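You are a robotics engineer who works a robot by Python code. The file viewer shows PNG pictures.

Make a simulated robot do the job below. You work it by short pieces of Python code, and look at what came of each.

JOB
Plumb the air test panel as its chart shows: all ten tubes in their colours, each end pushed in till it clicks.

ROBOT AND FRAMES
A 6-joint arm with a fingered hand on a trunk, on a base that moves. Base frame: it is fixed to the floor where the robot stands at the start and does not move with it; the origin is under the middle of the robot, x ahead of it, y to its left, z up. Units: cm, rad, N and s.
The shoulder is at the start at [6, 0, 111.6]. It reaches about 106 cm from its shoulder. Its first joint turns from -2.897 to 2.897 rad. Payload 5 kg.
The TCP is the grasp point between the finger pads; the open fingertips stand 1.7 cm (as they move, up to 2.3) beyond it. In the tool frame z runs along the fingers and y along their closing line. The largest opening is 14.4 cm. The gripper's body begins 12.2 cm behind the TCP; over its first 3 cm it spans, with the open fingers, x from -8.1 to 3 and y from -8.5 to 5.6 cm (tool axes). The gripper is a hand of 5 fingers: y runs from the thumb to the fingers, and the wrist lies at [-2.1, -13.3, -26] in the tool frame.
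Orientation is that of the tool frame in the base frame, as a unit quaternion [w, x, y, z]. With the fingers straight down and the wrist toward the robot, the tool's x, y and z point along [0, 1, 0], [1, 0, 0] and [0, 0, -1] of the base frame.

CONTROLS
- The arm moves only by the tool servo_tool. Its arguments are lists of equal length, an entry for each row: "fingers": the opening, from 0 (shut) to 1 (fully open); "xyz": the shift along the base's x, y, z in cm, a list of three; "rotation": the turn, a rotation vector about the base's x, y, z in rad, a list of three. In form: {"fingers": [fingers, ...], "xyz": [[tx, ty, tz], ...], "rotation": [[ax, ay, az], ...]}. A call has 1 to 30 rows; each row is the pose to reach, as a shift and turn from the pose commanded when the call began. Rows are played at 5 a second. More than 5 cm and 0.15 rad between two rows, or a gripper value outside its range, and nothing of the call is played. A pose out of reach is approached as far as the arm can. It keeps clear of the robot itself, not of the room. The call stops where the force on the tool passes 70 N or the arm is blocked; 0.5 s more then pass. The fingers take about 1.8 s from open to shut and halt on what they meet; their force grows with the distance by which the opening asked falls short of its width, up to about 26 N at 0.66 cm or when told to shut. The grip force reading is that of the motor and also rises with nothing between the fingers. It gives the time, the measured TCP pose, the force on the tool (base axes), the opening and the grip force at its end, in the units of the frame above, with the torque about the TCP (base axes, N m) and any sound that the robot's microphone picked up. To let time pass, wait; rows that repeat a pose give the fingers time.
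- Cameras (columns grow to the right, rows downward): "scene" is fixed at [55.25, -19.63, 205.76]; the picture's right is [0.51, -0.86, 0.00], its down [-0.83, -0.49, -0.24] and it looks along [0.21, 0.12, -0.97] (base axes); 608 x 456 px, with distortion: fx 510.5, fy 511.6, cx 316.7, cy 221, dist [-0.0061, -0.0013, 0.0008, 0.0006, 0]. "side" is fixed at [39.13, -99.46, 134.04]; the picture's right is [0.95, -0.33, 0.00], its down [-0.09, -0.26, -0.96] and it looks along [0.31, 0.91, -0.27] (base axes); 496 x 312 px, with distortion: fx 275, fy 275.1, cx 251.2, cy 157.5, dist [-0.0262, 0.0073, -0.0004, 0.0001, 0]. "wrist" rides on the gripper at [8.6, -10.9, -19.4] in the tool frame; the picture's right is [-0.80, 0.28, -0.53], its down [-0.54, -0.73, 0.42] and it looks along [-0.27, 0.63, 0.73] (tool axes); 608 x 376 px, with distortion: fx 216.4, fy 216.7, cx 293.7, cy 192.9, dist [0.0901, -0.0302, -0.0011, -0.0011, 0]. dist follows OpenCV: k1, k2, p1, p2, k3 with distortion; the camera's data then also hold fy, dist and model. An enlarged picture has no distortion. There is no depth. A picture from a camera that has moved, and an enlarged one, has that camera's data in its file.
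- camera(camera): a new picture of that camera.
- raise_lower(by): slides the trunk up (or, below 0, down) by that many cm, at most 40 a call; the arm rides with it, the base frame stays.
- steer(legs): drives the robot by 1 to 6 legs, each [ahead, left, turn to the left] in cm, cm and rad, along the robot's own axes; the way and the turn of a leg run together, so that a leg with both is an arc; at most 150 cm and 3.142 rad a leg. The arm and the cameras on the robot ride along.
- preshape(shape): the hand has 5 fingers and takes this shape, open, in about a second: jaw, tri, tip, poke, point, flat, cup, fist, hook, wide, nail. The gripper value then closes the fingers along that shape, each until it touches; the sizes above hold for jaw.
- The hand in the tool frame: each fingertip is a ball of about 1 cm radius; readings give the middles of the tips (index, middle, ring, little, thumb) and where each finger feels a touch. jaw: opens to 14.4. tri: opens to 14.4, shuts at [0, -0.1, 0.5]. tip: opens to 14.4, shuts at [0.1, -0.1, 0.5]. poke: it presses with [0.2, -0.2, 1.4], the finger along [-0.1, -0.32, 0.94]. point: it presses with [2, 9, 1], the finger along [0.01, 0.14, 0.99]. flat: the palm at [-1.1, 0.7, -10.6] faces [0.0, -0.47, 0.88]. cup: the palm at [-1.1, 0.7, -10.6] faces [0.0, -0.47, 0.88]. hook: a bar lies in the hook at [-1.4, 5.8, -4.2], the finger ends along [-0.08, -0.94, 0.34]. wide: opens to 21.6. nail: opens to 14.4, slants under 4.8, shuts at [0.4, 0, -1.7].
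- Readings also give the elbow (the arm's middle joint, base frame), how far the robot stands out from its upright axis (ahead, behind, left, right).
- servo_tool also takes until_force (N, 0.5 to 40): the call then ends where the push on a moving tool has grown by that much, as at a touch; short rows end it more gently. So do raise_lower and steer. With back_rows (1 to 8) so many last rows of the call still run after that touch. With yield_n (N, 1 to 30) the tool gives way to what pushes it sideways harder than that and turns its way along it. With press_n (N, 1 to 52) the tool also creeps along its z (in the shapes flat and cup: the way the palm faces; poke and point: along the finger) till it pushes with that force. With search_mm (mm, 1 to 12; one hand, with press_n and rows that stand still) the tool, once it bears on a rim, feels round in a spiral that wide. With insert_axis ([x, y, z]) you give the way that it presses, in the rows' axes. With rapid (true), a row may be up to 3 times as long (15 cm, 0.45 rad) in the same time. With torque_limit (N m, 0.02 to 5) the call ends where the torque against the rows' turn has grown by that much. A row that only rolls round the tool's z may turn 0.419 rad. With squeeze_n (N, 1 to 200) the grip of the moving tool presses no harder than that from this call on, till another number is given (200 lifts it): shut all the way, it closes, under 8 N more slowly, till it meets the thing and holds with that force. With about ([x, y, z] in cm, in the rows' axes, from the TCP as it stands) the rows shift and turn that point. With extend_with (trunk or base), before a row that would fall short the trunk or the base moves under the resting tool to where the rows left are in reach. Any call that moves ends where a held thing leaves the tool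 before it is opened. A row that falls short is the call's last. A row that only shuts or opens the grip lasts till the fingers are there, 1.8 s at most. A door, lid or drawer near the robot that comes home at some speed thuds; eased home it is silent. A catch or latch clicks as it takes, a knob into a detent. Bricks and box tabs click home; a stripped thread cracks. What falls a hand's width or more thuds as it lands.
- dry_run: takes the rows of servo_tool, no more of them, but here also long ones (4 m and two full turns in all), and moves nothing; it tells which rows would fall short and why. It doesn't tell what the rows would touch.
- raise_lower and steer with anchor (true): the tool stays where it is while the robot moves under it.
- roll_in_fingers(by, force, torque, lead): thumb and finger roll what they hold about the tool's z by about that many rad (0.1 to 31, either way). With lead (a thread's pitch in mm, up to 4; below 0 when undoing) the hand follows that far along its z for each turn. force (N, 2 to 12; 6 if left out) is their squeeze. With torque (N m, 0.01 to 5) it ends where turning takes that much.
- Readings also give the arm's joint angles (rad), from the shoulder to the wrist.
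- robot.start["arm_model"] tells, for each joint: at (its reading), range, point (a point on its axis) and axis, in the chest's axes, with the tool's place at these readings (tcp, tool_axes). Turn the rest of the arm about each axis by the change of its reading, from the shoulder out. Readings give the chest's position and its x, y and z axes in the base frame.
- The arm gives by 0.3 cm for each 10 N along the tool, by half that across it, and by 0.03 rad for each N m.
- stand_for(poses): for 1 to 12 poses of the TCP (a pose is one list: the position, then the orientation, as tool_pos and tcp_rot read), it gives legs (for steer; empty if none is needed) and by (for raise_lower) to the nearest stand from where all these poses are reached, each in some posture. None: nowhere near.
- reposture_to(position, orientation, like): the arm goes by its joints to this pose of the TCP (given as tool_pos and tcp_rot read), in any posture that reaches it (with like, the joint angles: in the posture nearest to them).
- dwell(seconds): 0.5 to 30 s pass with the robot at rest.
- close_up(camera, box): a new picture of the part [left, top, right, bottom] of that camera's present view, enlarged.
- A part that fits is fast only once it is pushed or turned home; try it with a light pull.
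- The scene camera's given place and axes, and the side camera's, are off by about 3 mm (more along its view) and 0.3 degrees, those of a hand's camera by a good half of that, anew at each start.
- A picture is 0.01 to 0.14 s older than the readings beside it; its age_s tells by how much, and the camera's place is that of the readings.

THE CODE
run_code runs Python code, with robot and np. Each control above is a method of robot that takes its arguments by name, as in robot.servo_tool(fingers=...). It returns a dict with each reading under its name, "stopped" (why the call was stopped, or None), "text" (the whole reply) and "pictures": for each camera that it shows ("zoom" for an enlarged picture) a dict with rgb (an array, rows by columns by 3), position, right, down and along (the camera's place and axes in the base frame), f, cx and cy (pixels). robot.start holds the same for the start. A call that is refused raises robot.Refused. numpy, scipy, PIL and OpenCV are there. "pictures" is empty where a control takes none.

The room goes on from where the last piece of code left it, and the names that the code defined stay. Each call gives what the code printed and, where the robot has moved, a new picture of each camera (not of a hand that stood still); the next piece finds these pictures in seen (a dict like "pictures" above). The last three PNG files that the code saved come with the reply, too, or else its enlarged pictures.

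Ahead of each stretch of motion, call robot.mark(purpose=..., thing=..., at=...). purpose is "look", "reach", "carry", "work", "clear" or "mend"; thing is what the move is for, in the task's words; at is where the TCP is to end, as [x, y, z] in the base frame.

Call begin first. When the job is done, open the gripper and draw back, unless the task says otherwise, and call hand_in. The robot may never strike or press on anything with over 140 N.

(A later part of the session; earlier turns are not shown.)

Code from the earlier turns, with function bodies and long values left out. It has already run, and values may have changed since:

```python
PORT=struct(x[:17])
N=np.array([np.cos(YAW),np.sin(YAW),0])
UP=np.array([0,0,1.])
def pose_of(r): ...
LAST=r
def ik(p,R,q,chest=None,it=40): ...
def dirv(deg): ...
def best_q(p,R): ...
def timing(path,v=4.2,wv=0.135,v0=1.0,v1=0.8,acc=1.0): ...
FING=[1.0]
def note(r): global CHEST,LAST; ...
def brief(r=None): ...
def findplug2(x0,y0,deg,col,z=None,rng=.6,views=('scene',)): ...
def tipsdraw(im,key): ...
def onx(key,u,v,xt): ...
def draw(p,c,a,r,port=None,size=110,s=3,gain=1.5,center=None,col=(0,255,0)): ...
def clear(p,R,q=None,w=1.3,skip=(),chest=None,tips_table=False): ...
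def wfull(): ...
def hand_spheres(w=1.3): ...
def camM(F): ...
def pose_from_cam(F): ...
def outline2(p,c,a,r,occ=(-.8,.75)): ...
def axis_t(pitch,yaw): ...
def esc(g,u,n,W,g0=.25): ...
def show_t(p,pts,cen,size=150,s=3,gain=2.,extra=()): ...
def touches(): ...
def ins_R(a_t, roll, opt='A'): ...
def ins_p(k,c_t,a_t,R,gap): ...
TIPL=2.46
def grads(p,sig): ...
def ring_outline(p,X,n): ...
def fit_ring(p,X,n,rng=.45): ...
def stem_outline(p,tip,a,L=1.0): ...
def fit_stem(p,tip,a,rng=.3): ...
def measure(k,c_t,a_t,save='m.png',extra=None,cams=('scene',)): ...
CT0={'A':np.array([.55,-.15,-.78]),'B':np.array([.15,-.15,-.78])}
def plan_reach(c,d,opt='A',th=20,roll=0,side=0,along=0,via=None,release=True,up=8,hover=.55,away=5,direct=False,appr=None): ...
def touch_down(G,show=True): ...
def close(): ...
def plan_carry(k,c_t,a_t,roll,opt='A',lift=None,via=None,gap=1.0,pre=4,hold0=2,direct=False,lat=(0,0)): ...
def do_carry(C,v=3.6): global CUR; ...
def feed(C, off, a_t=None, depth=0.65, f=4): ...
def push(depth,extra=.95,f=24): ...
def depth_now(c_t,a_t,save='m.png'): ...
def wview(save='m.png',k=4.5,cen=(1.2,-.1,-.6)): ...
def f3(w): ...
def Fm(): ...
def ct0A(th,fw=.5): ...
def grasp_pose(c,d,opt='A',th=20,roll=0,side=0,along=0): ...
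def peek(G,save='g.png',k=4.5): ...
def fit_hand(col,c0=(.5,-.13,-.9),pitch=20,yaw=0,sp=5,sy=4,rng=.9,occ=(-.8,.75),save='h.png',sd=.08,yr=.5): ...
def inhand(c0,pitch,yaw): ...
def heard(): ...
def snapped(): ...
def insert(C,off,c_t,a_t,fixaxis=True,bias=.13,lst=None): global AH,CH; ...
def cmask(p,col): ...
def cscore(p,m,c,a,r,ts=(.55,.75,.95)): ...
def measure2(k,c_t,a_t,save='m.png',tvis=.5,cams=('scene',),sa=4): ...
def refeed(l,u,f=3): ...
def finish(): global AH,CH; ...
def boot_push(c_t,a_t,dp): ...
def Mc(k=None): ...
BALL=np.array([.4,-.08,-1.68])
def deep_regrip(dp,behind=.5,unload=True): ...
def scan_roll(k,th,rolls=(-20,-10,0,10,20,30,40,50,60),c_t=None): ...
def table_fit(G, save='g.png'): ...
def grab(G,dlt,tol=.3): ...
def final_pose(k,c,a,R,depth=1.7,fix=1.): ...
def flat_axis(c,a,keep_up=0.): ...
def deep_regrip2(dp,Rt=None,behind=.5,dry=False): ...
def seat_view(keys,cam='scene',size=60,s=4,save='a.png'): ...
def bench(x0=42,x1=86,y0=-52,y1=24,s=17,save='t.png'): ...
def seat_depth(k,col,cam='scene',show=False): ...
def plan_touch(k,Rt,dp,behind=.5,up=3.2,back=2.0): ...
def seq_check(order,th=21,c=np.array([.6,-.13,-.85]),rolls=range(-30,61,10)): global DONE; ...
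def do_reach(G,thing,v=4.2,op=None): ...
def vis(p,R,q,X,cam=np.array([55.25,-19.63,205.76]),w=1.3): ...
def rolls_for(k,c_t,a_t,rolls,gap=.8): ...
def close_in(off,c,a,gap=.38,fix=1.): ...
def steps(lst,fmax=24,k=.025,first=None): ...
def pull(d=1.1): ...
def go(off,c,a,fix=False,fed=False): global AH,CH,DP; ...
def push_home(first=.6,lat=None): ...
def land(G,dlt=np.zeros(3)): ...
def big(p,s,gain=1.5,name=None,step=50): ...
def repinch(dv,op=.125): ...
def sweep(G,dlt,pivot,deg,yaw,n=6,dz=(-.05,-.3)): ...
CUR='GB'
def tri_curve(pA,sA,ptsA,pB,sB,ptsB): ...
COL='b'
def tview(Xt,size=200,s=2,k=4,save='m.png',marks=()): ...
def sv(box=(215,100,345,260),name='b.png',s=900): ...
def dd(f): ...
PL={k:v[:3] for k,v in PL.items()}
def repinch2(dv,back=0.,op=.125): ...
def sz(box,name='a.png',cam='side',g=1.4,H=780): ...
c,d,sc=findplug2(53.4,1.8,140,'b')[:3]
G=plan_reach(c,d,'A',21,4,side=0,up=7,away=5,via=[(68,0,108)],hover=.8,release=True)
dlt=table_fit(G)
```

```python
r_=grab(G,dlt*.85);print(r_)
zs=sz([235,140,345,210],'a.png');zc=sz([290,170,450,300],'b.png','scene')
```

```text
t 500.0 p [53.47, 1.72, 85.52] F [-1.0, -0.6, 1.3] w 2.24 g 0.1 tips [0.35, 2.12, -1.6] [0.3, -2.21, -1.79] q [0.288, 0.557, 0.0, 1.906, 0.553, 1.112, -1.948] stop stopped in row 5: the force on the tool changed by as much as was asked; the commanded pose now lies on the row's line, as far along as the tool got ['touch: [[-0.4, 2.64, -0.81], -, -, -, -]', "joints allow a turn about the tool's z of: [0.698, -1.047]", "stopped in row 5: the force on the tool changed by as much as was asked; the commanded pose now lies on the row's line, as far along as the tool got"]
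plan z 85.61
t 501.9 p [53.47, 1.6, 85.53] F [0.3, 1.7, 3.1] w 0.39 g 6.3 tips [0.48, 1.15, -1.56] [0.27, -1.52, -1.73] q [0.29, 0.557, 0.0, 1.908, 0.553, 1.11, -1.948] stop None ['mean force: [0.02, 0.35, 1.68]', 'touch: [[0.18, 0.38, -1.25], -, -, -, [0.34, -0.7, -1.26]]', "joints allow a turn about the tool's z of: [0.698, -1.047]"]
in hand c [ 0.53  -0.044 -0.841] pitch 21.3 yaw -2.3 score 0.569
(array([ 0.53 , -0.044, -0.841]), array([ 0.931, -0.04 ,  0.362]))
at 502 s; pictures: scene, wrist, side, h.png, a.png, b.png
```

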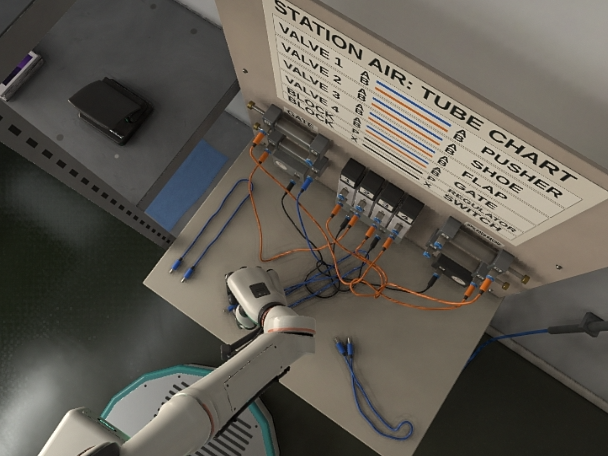

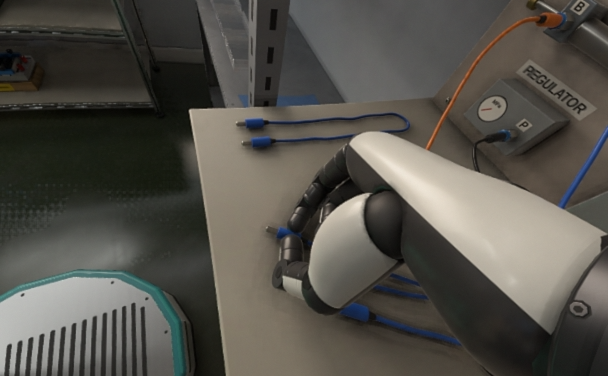

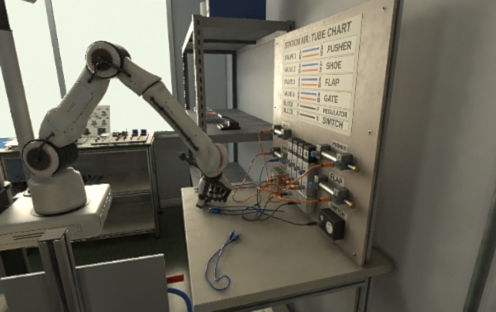

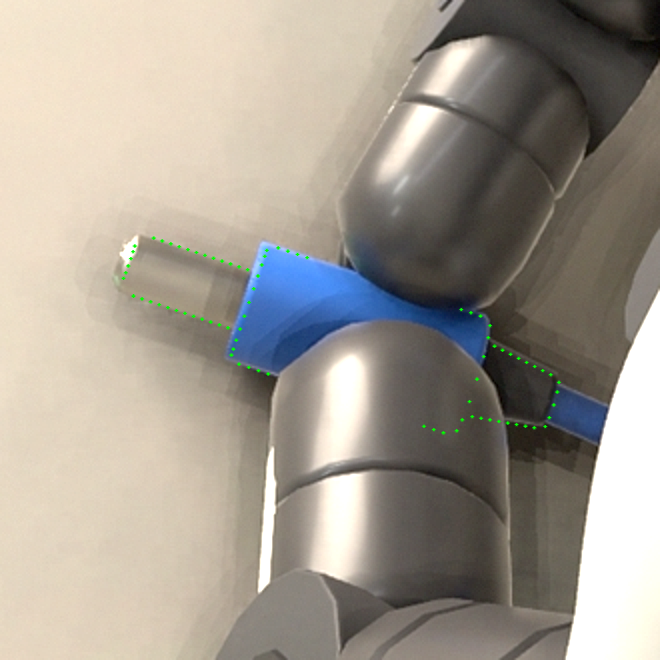

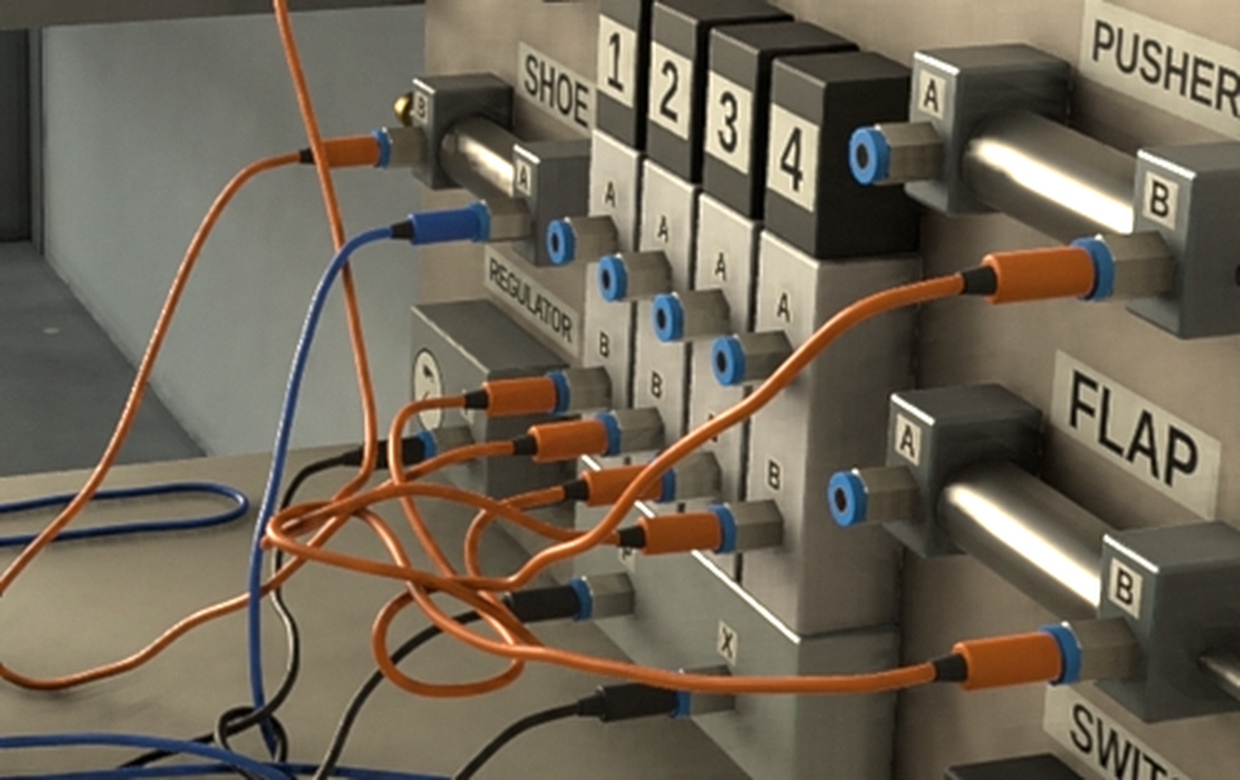

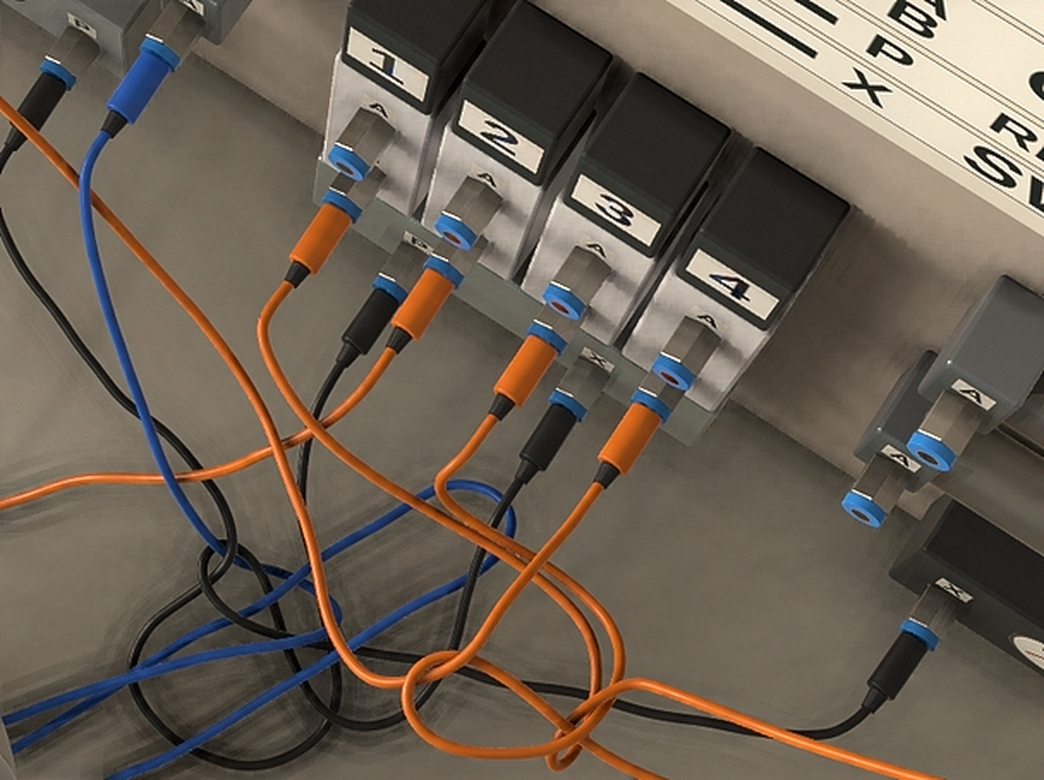

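```python
c_t,a_t=r_
rolls_for('2A',c_t,a_t,(50,53,56,59))
C=plan_carry('2A',c_t,a_t,55,lift=(.5,-.3,5),via=[(58,-3,99),(66,-10,107)],gap=.9,pre=4,lat=(0,1.5))
rows=timing(C['path'],v=3.6,v0=.6,v1=.5,acc=.6)
print([ (np.round(r[0],0).tolist(),int(np.degrees(np.arctan2(r[1][1,0],r[1][0,0])))) for r in rows[::3]],rows[-1][0])
```

```text
50 (0.74, '3A', 6) (1.07, '3B', 6) vis (0.2, 2) (1.2, 2) [ 0.3   0.76  1.03 -0.12  1.34  1.15]
53 (0.92, '3A', 6) (0.89, '3B', 6) vis (0.4, 1) (1.4, 2) [ 0.32  0.78  1.02 -0.07  1.37  1.11]
56 (1.11, '3A', 6) (0.74, '3B', 6) vis (0.4, 1) (1.5, 1) [ 0.34  0.8   1.   -0.02  1.39  1.08]
59 (0.99, '3B', 10) (0.61, '3B', 6) vis (0.4, 0) (1.4, 0) [0.36 0.81 0.99 0.02 1.42 1.04]
{'ok': True, 'L': np.float64(42.4), 'rot': 2.62, 'margin': np.float64(0.66), 'j6min': np.float64(1.11), 'j4min': np.float64(1.16), 'clear': (1.32, '3B', 6), 'at': 0.99, 'q': array([ 0.35,  0.7 ,  1.16, -0.  ,  1.32,  1.08])}
seated (1.05, '3A', 6)
[([54.0, 2.0, 86.0], 138), ([55.0, 1.0, 91.0], 128), ([57.0, -2.0, 96.0], 105), ([59.0, -4.0, 100.0], 79), ([61.0, -6.0, 102.0], 54), ([64.0, -8.0, 105.0], 29), ([68.0, -10.0, 106.0], 6), ([74.0, -11.0, 105.0], -14), ([79.0, -12.0, 104.0], -22)] [ 80.067 -11.668 103.509]
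at 502 s; pictures: none, as the robot has not moved
```

```python
do_carry(C)
c_t,a_t=inhand(c_t,22,-1)
off,c2,a2=measure2('2A',c_t,a_t,tvis=.3)
```

```text
t 507.6 p [80.15, -11.68, 103.39] F [-0.2, -0.6, 0.2] w 0.07 g 11.5 tips [0.53, 1.13, -1.5] [0.26, -1.34, -1.71] q [0.344, 0.705, 0.0, 1.148, -0.007, 1.325, 1.075] stop None ['touch: [[0.22, 0.42, -0.97], -, -, -, [-0.14, -0.7, -0.7]]', "joints allow a turn about the tool's z of: [0.524, -0.873]"]
in hand c [ 0.706 -0.136 -0.72 ] pitch 20.8 yaw 3.6 score 0.678
tip-port wrist only [-0.51 -0.07 -0.27] joint [-0.5  -0.11 -0.21] axis deg (left,up) [-3.57 -4.55] was [-3.48 -4.59] c [ 0.73 -0.16 -0.77] score 1.57
at 508 s; pictures: scene, wrist, side, m.png
```

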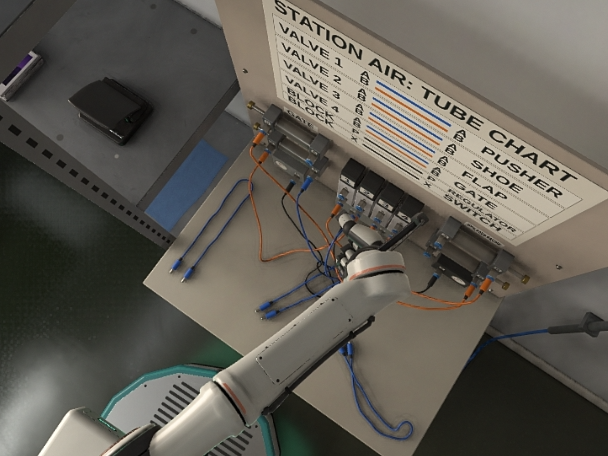

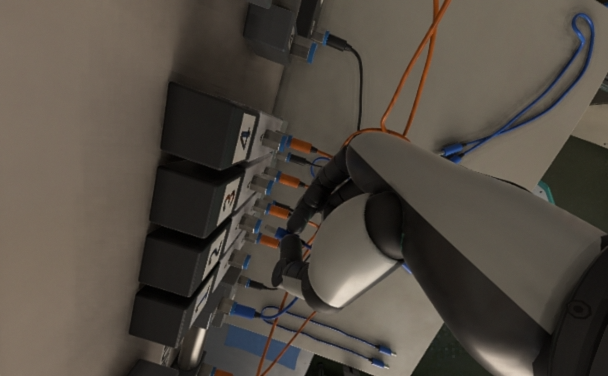

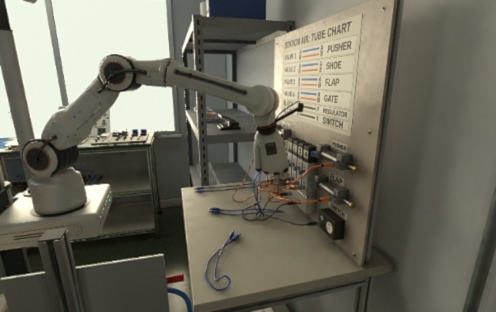

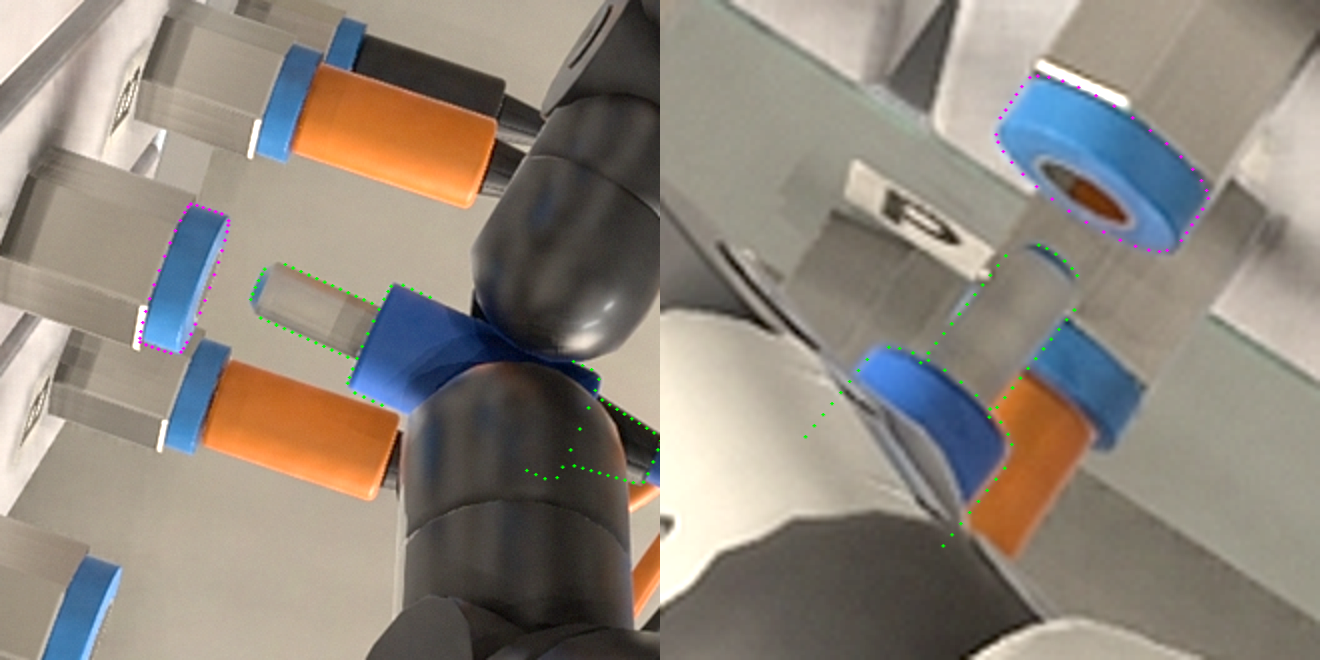

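```python
close_in(off,c2,a2,fix=.8)
c_t,a_t=inhand(c2,21,3)
off,c2,a2=measure2('2A',c_t,a_t,tvis=.3)
```

```text
seated (1.02, '4A', 8) True [0.35 0.76 1.08 0.04 1.3  1.01]
t 508.7 p [80.16, -11.78, 103.5] F [0.3, 0.0, -0.5] w 0.08 g 11.9 tips [0.5, 0.96, -1.58] [0.39, -1.46, -1.74] q [0.354, 0.684, 0.0, 1.199, 0.066, 1.244, 1.002] stop None ['touch: [[0.31, 0.31, -0.88], -, -, -, [-0.13, -0.73, -0.74]]', "joints allow a turn about the tool's z of: [0.524, -2.967]"]
in hand c [ 0.727 -0.178 -0.778] pitch 20.7 yaw 3.7 score 0.682
tip-port wrist only [-0.34 -0.09  0.12] joint [-0.35 -0.07  0.1 ] axis deg (left,up) [-1.09 -1.13] was [-1.3  -0.82] c [ 0.72 -0.17 -0.76] score 1.58
at 509 s; pictures: scene, wrist, side, m.png
```

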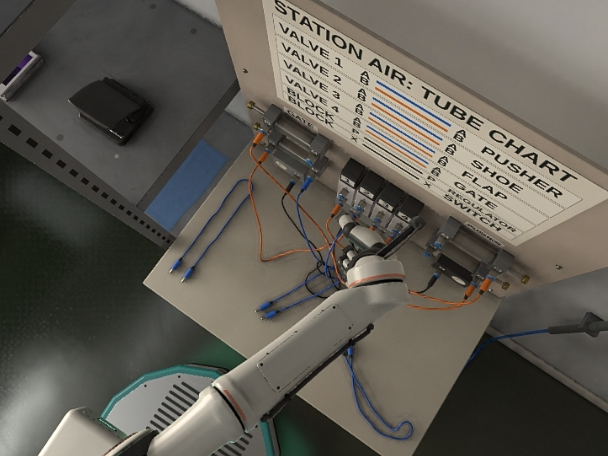

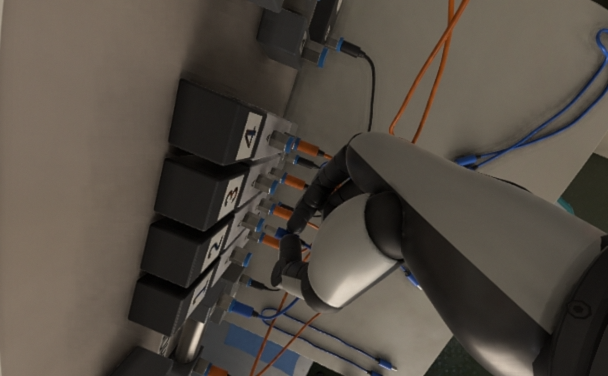

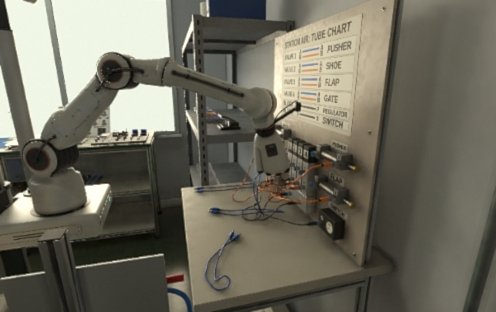

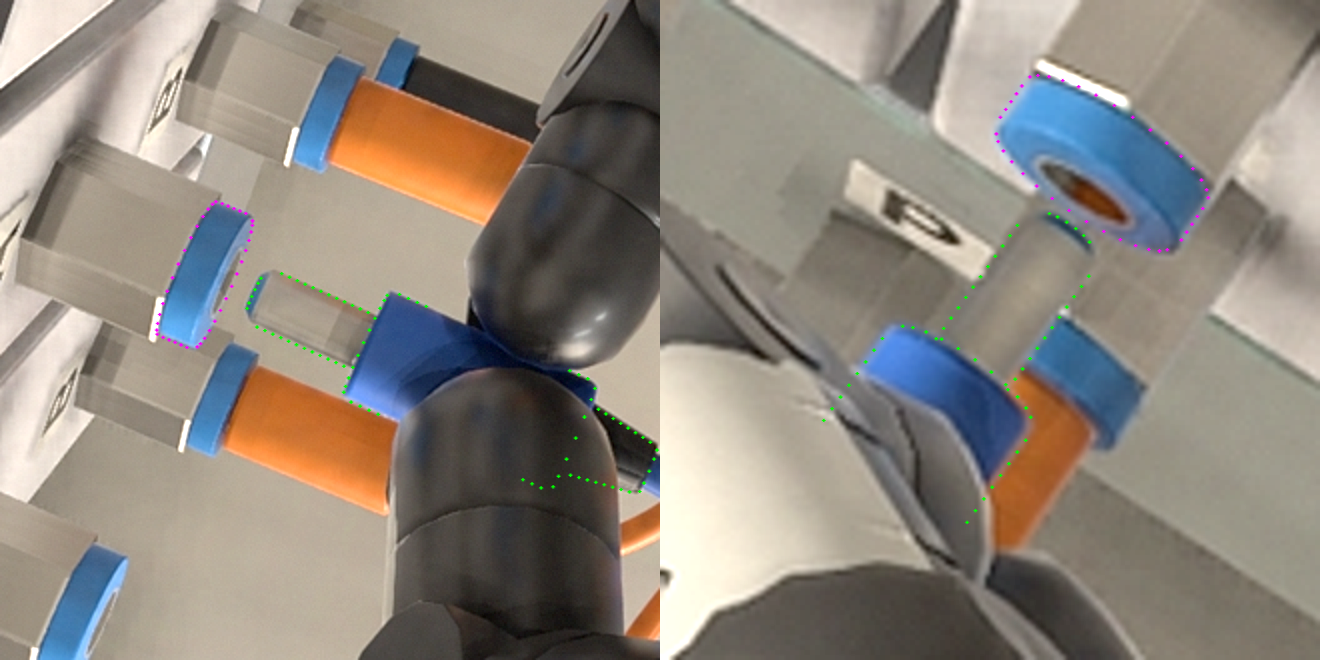

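```python
go(off-UP*.02,c2,a2)
```

```text
t 510.5 p [81.18, -11.71, 103.29] F [-3.6, 0.2, 0.0] w 0.14 g 21.7 tips [0.54, 0.98, -1.55] [0.48, -1.38, -1.7] q [0.351, 0.714, 0.0, 1.154, 0.056, 1.262, 1.009] stop None ['touch: [[0.17, 0.39, -0.93], -, -, -, [-0.1, -0.72, -0.68]]', "joints allow a turn about the tool's z of: [0.524, -2.967]"]
in hand c [ 0.668 -0.189 -0.778] pitch 21.3 yaw 2.7 score 0.613
tip-port (N,left,up): by pose [ 0.36  0.12 -0.11] wrist [ 0.4   0.07 -0.13] view [ 0.08  0.45 -0.89] ring 0.64
both [ 0.4   0.07 -0.13] axis [-0.12 -0.57]
 step 0.65 lat [0. 0.] F [-8.7  -1.68 -0.45] M [10.6 -1.4] g 26.4 w 0.05 []
in hand c [ 0.277 -0.279 -0.854] pitch 25.9 yaw 7.4 score 0.441
tip-port (N,left,up): by pose [ 0.39  0.11 -0.45] wrist [ 0.51  0.12 -0.44] view [ 0.06  0.46 -0.89] ring 0.58
both [ 0.51  0.12 -0.44] axis [ 0.64 -7.12]
dp 0.51 slip 0.39
at 512 s; pictures: scene, wrist, side, m.png
```

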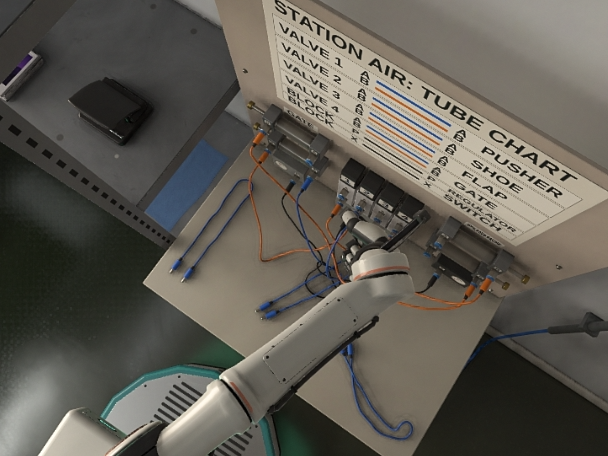

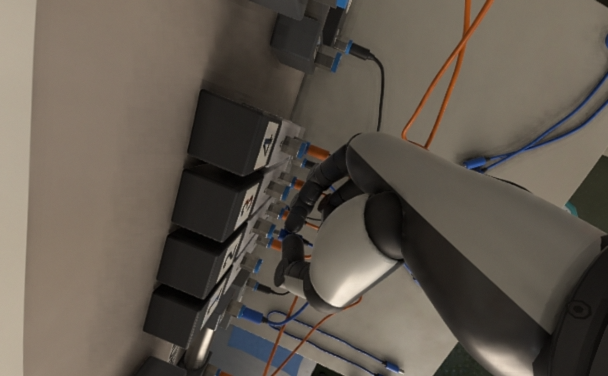

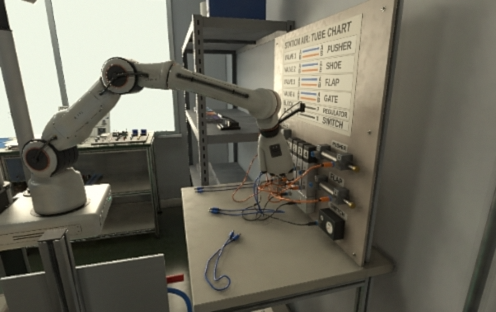

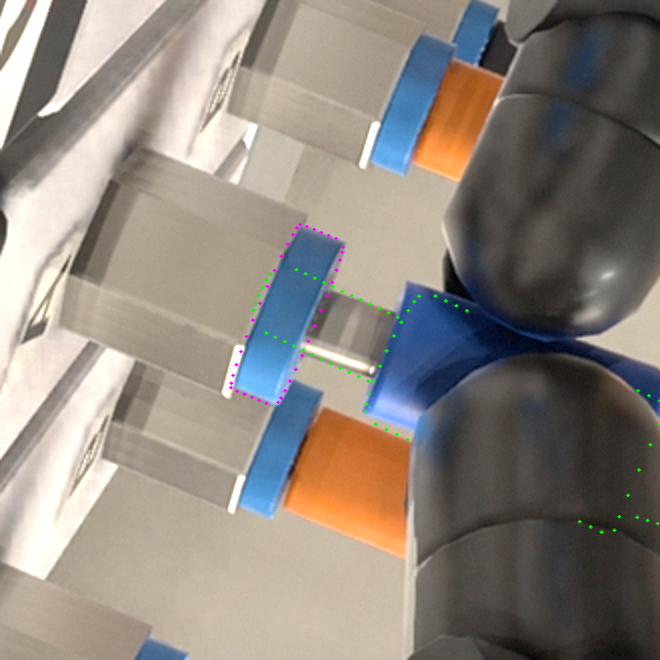

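```python
for rl in (52,55,58): deep_regrip2(.56,ins_R(axis_t(20,1),rl),dry=True)
deep_regrip2(.56,None,dry=True)
print(seat_depth('2A','b'))
```

```text
regrip shift [-0.62  0.62 -0.22] rot [-2.7  1.7  0.4] seated (0.92, '3B', 10) True [ 0.32  0.77  1.05 -0.04  1.31  1.06]
regrip shift [-0.62  0.68 -0.15] rot [0.3 1.5 0.4] seated (0.64, '3B', 10) True [0.33 0.78 1.04 0.01 1.34 1.03]
regrip shift [-0.62  0.73 -0.08] rot [3.3 1.3 0.4] seated (0.38, '3B', 10) True [0.35 0.8  1.03 0.05 1.37 0.99]
regrip shift [-0.59  0.67 -0.15] rot [0. 0. 0.] seated (0.58, '3B', 10) True [0.34 0.76 1.09 0.04 1.28 1.03]
(np.float64(0.56), np.float64(0.33), np.float64(0.57))
at 512 s; pictures: 1213_zoom.png
```

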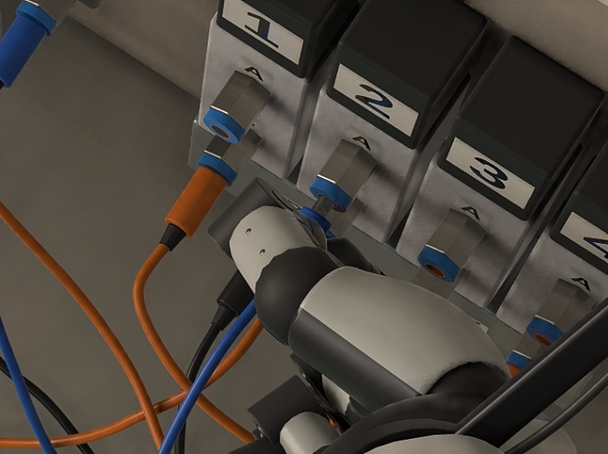

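```python
def regrip_scan(dp,rolls,behind=.5,w=2.3):
    for rl in rolls:
        Rt=ins_R(axis_t(20,1),rl);tgt=PORT[CUR]-N*(TIPL-dp+behind)-Rt@BALL
        q2,ok=ik(tgt,Rt,np.array(LAST['joint angles']));ps=tgt+N*(1.28-dp+.5)
        print(rl,'open',clear(tgt,Rt,q2,w,skip=(CUR,)),'seated',clear(ps,Rt,q2,1.3,skip=(CUR,)),'release',clear(ps-N*.5,Rt,q2,w,skip=(CUR,)))
regrip_scan(.56,(44,46,48,50,52,54))
```

```text
44 open (0.97, '3B', 6) seated (0.85, '3A', 6) release (0.97, '3B', 6)
46 open (0.87, '3B', 6) seated (0.97, '3A', 6) release (0.87, '3B', 6)
48 open (0.78, '3B', 6) seated (0.97, '4A', 8) release (0.78, '3B', 6)
50 open (0.7, '3B', 6) seated (0.94, '4A', 8) release (0.7, '3B', 6)
52 open (0.63, '3B', 6) seated (0.92, '3B', 10) release (0.63, '3B', 6)
54 open (0.58, '3B', 6) seated (0.74, '3B', 10) release (0.58, '3B', 6)
at 512 s; pictures: none, as the robot has not moved
```

```python
deep_regrip2(.56,ins_R(axis_t(20,1),49))
wview()
```

```text
regrip shift [-0.62  0.56 -0.29] rot [-5.7  1.9  0.3] seated (0.95, '4A', 8) True [ 0.3   0.75  1.06 -0.09  1.29  1.1 ]
t 514.4 p [81.36, -11.15, 103.02] F [-0.2, -0.6, -0.8] w 2.0 g 0.1 tips [0.3, 2.15, -1.43] [0.31, -2.11, -1.78] q [0.304, 0.702, 0.0, 1.147, -0.063, 1.25, 1.091] stop None ["joints allow a turn about the tool's z of: [0.524, -0.698]"]
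at 514 s; pictures: scene, wrist, side, m.png
```

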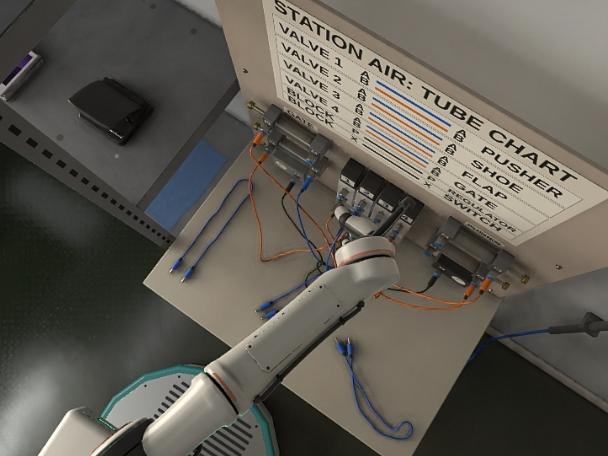

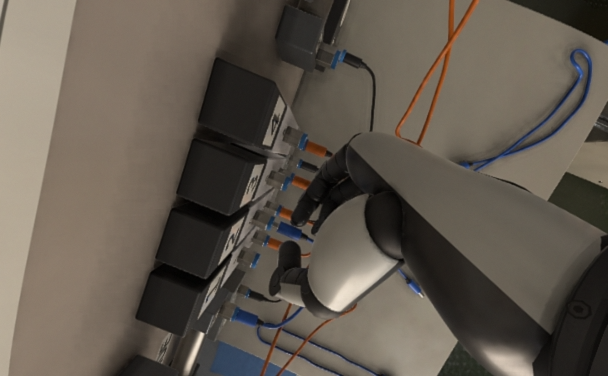

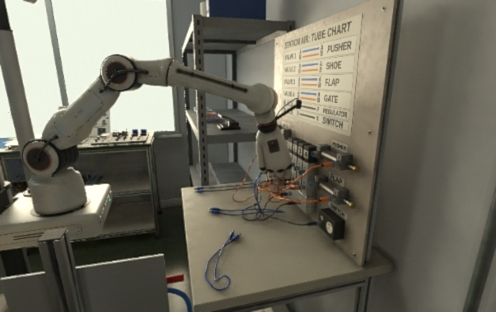

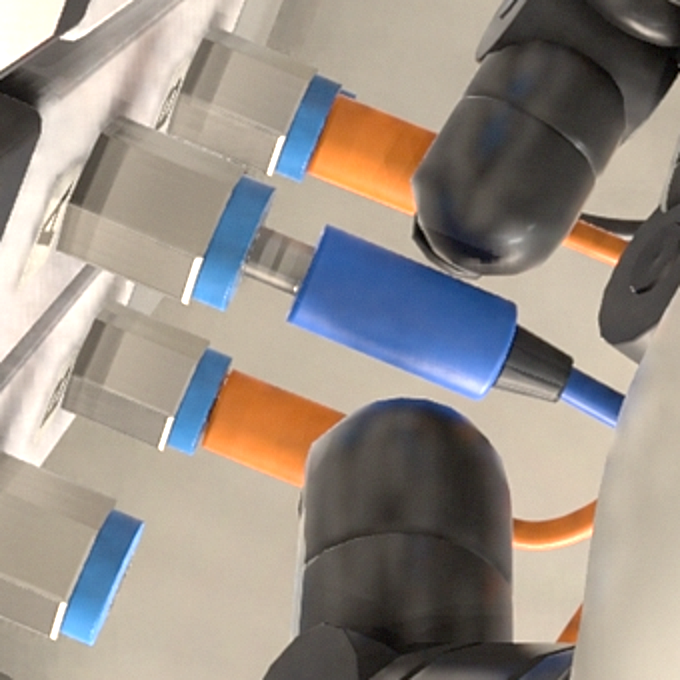

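```python
R=pose_of(LAST)[1]
ok=push_home(.7,R[:,1]*.1)
```

```text
closed w 0.59 g 18.3 F [-0.36 -0.72 -0.4 ]
 step 0.7 lat [0. 0.] F [-11.71  -0.43   0.36] M [ 8.3 -3.1] g 25.8 w 0.68 []
 step 0.3 lat [0.03 0.09] F [-16.22  -1.06   0.05] M [ 7.7 -5.1] g 26.2 w 0.68 []
 step 0.25 lat [0.06 0.09] F [-11.49  -2.18  -0.78] M [ 4.5 -1.6] g 25.5 w 0.67 ['heard: snap']
  home F [-15.42  -1.88  -1.1 ]
pull F [ 6.78 -1.98 -0.65] w 0.62 []
at 519 s; pictures: scene, wrist, side, m.png
```

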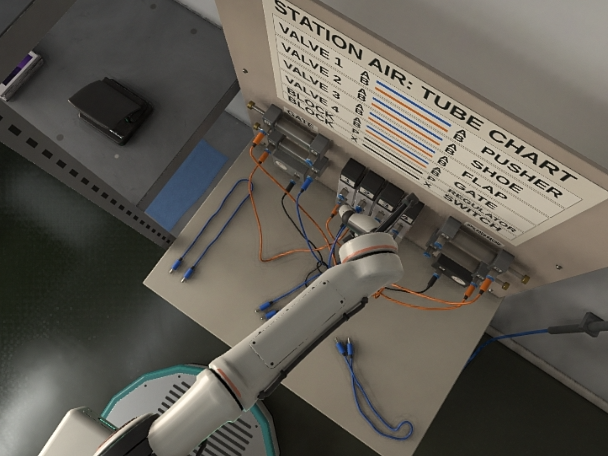

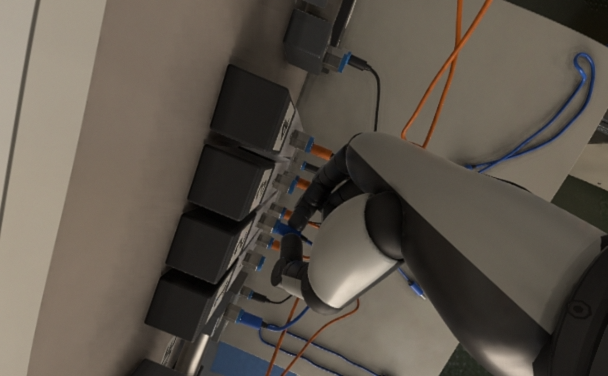

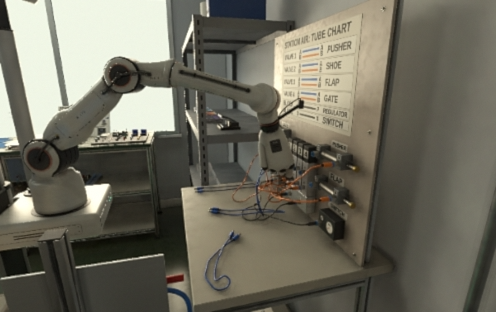

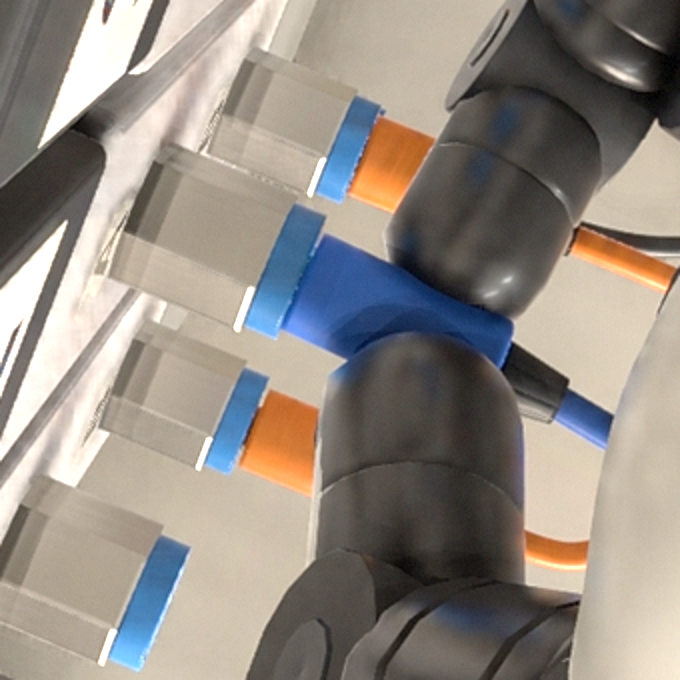

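```python
for nme,(x,y,dg) in dict(s3=(57.3,-4.3,152),s4=(56.6,-6.6,146)).items():
    PL[nme]=findplug2(x,y,dg,'b')[:3];print(nme,PL[nme])
bench(48,72,-20,8,30)
```

```text
s3 (array([57.367, -4.391, 86.52 ]), np.float64(151.3764384040512), np.float64(0.4269151271958026))
s4 (array([56.483, -6.596, 86.52 ]), np.float64(145.2502380765335), np.float64(0.3658176644229018))
at 519 s; pictures: t.png
```

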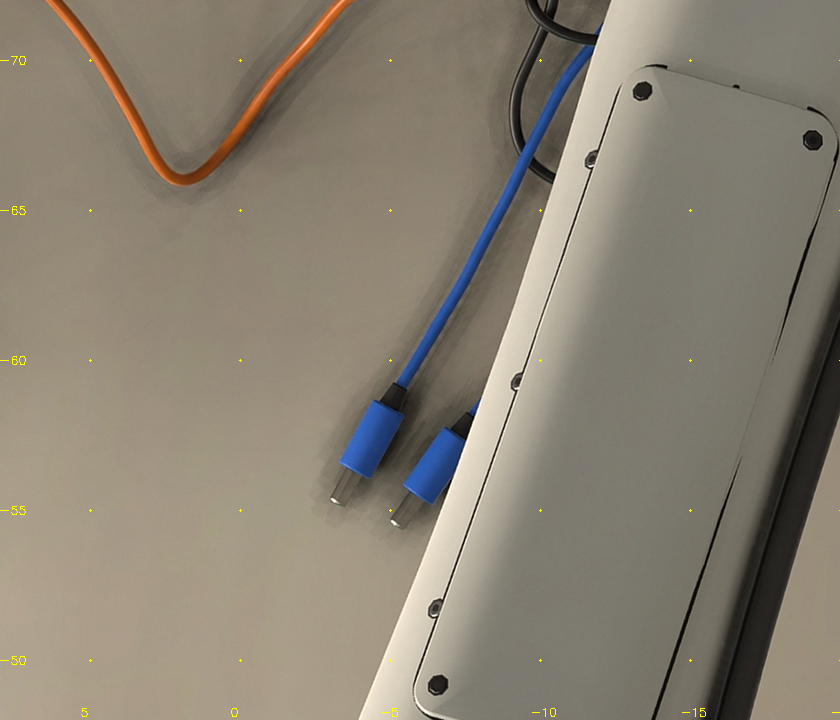

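```python
c,d,_=PL['s3']
G=plan_reach(c,d-5,'A',21,4,side=-.55,up=7,away=5,via=[(67,-10,107)],hover=.8,release=True,along=-.1);G['side']=-.55
do_reach(G,'blue tube end')
dlt=table_fit(G)
```

```text
{'ok': True, 'L': np.float64(39.2), 'rot': 2.65, 'margin': np.float64(0.94), 'j6min': np.float64(1.26), 'j4min': np.float64(1.1), 'clear': (0.93, '3B', 6), 'at': 0.0, 'q': array([ 0.35,  0.7 ,  1.63,  0.35,  1.33, -2.  ])}
at grasp (2.03, 'table', 10)
t 527.8 p [57.82, -3.93, 86.43] F [-0.2, -0.5, 0.0] w 2.19 g 0.1 tips [0.39, 2.12, -1.62] [0.24, -2.2, -1.83] q [0.349, 0.695, 0.0, 1.634, 0.353, 1.332, -1.998] stop None ["joints allow a turn about the tool's z of: [1.047, -0.873]"]
in hand c [ 0.173 -0.614  0.004] pitch 21.2 yaw -5.5 score 0.579
offset fwd,left -0.03 -0.03
at 528 s; pictures: scene, wrist, side, g.png
```

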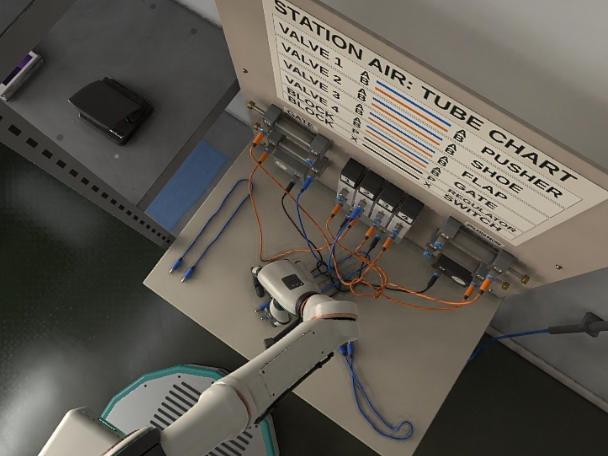

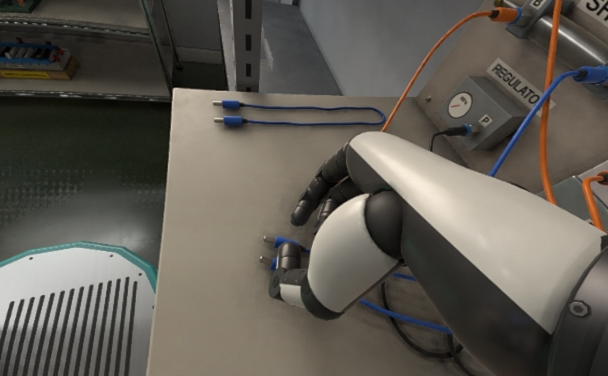

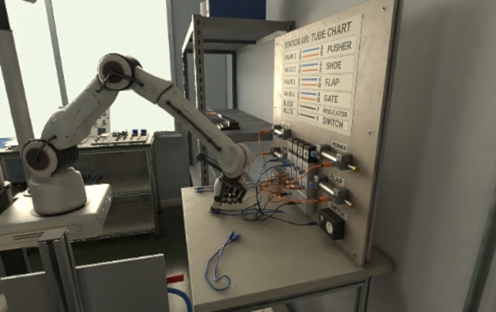

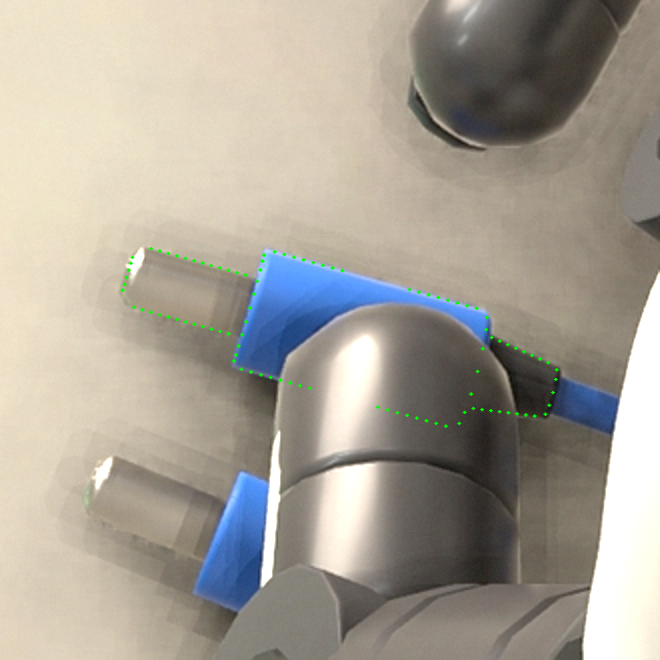

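```python
def slide_land(G,dlt,dist,sgn=1,h0=.47,yaw=0.,back=.12):
    ix=-np.cross(UP,dirv(G['d']))*sgn;h=pose_of(LAST)[0][2]-G['pg'][2];b=dlt-dirv(G['d'])*back
    prof=[(0.05,h0+.12),(.2,h0),(.45,h0-.08),(.72,h0-.2),(.92,.12),(1,-.05),(1,-.25),(1,-.45)]
    rows=[b+ix*dist*s+UP*(z-h) for s,z in prof];rot=[(UP*np.radians(yaw)*s).tolist() for s,z in prof]
    note(robot.servo_tool(fingers=[FING[0]]*len(rows),xyz=[r.tolist() for r in rows],rotation=rot,until_force=2.5));brief()
    G['d']+=yaw
    if pose_of(LAST)[0][2]<G['pg'][2]+.05:
        close();return fit_hand(COL,CT0['A']+[0,0,-.08],G['th'],0,sp=.5,sy=8,rng=.8)[:2]
    print('HIGH');peek(G)
r_=slide_land(G,dlt*.7,2.4,yaw=-4)
```

```text
t 530.1 p [59.01, -1.97, 85.67] F [0.1, 0.0, -0.1] w 2.23 g 0.0 tips [0.39, 2.12, -1.62] [0.24, -2.34, -1.76] q [0.319, 0.7, 0.0, 1.651, 0.433, 1.246, -1.936] stop stopped in row 8: the force on the tool changed by as much as was asked; the commanded pose now lies on the row's line, as far along as the tool got ['touch: [-, -, -, -, [-0.55, -5.25, -1.53]]', "joints allow a turn about the tool's z of: [0.873, -1.047]", "stopped in row 8: the force on the tool changed by as much as was asked; the commanded pose now lies on the row's line, as far along as the tool got"]
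HIGH
at 530 s; pictures: scene, wrist, side, g.png
```

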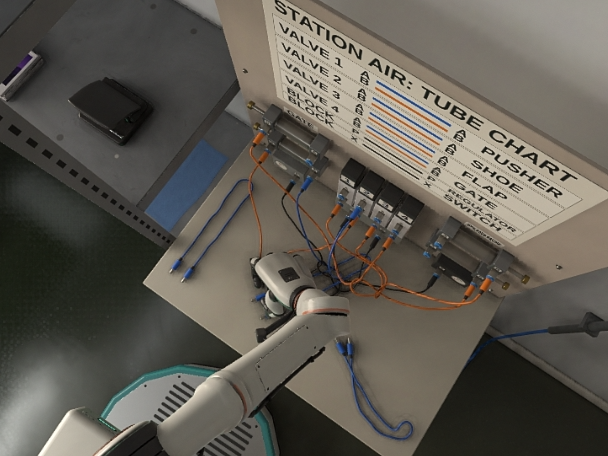

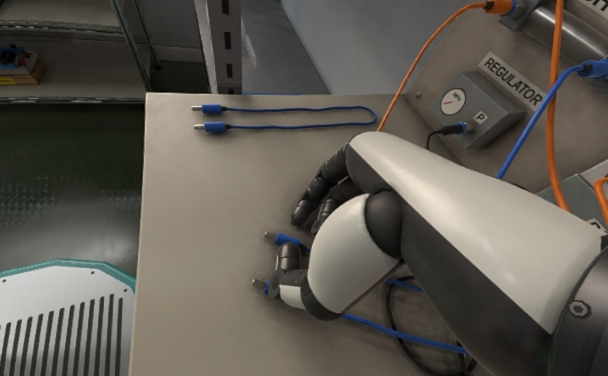

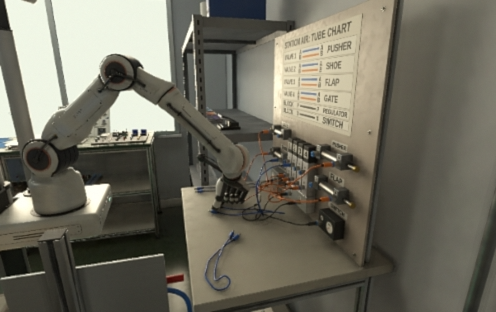

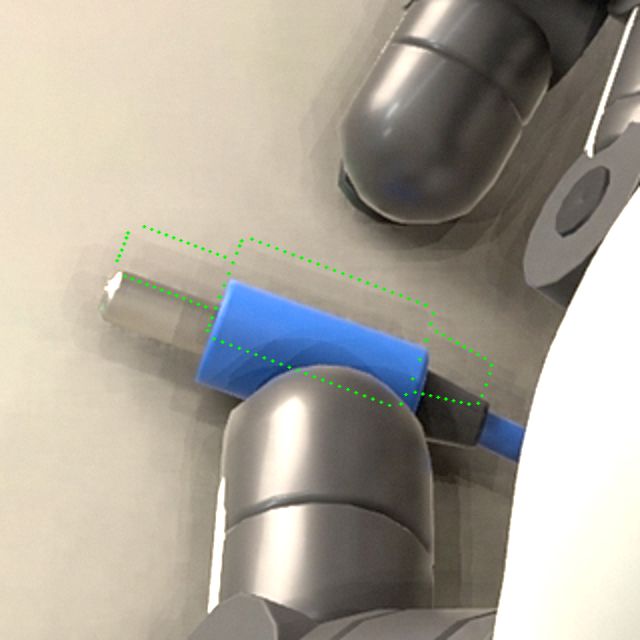

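```python
def slide_more(G,dist,sgn=1,yaw=0.,back=.15):
    ix=-np.cross(UP,dirv(G['d']))*sgn;b=-dirv(G['d'])*back
    prof=[(.3,.06),(.65,.04),(.92,-.03),(1,-.2),(1,-.4),(1,-.6)]
    rows=[b*s+ix*dist*s+UP*z for s,z in prof];rot=[(UP*np.radians(yaw)*s).tolist() for s,z in prof]
    note(robot.servo_tool(fingers=[FING[0]]*len(rows),xyz=[r.tolist() for r in rows],rotation=rot,until_force=2.5));brief()
    G['d']+=yaw
    if pose_of(LAST)[0][2]<G['pg'][2]+.02:
        close();return fit_hand(COL,CT0['A']+[0,0,-.08],G['th'],0,sp=.5,sy=8,rng=.8)[:2]
    print('HIGH');peek(G)
r_=slide_more(G,1.6,yaw=-5)
```

```text
t 531.7 p [60.22, -0.82, 85.43] F [1.2, 0.2, 0.4] w 2.27 g 0.1 tips [0.39, 2.12, -1.62] [0.36, -2.14, -1.76] q [0.305, 0.689, 0.0, 1.672, 0.506, 1.178, -1.862] stop stopped in row 5: the force on the tool changed by as much as was asked; the commanded pose now lies on the row's line, as far along as the tool got ['touch: [[-0.36, 2.56, -0.77], -, -, -, -]', "joints allow a turn about the tool's z of: [0.873, -1.047]", "stopped in row 5: the force on the tool changed by as much as was asked; the commanded pose now lies on the row's line, as far along as the tool got"]
t 534.0 p [60.26, -0.81, 85.4] F [-0.9, -0.2, 2.7] w 0.45 g 6.0 tips [0.46, 1.1, -1.56] [0.3, -1.51, -1.81] q [0.304, 0.691, 0.0, 1.67, 0.506, 1.178, -1.862] stop None ['mean force: [-0.81, -1.0, 2.92]', 'touch: [[0.18, 0.38, -1.24], -, -, -, [0.31, -0.69, -1.29]]', "joints allow a turn about the tool's z of: [0.873, -1.047]"]
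in hand c [ 0.424 -0.088 -0.872] pitch 21.2 yaw -0.8 score 0.591
at 534 s; pictures: scene, wrist, side, h.png
```

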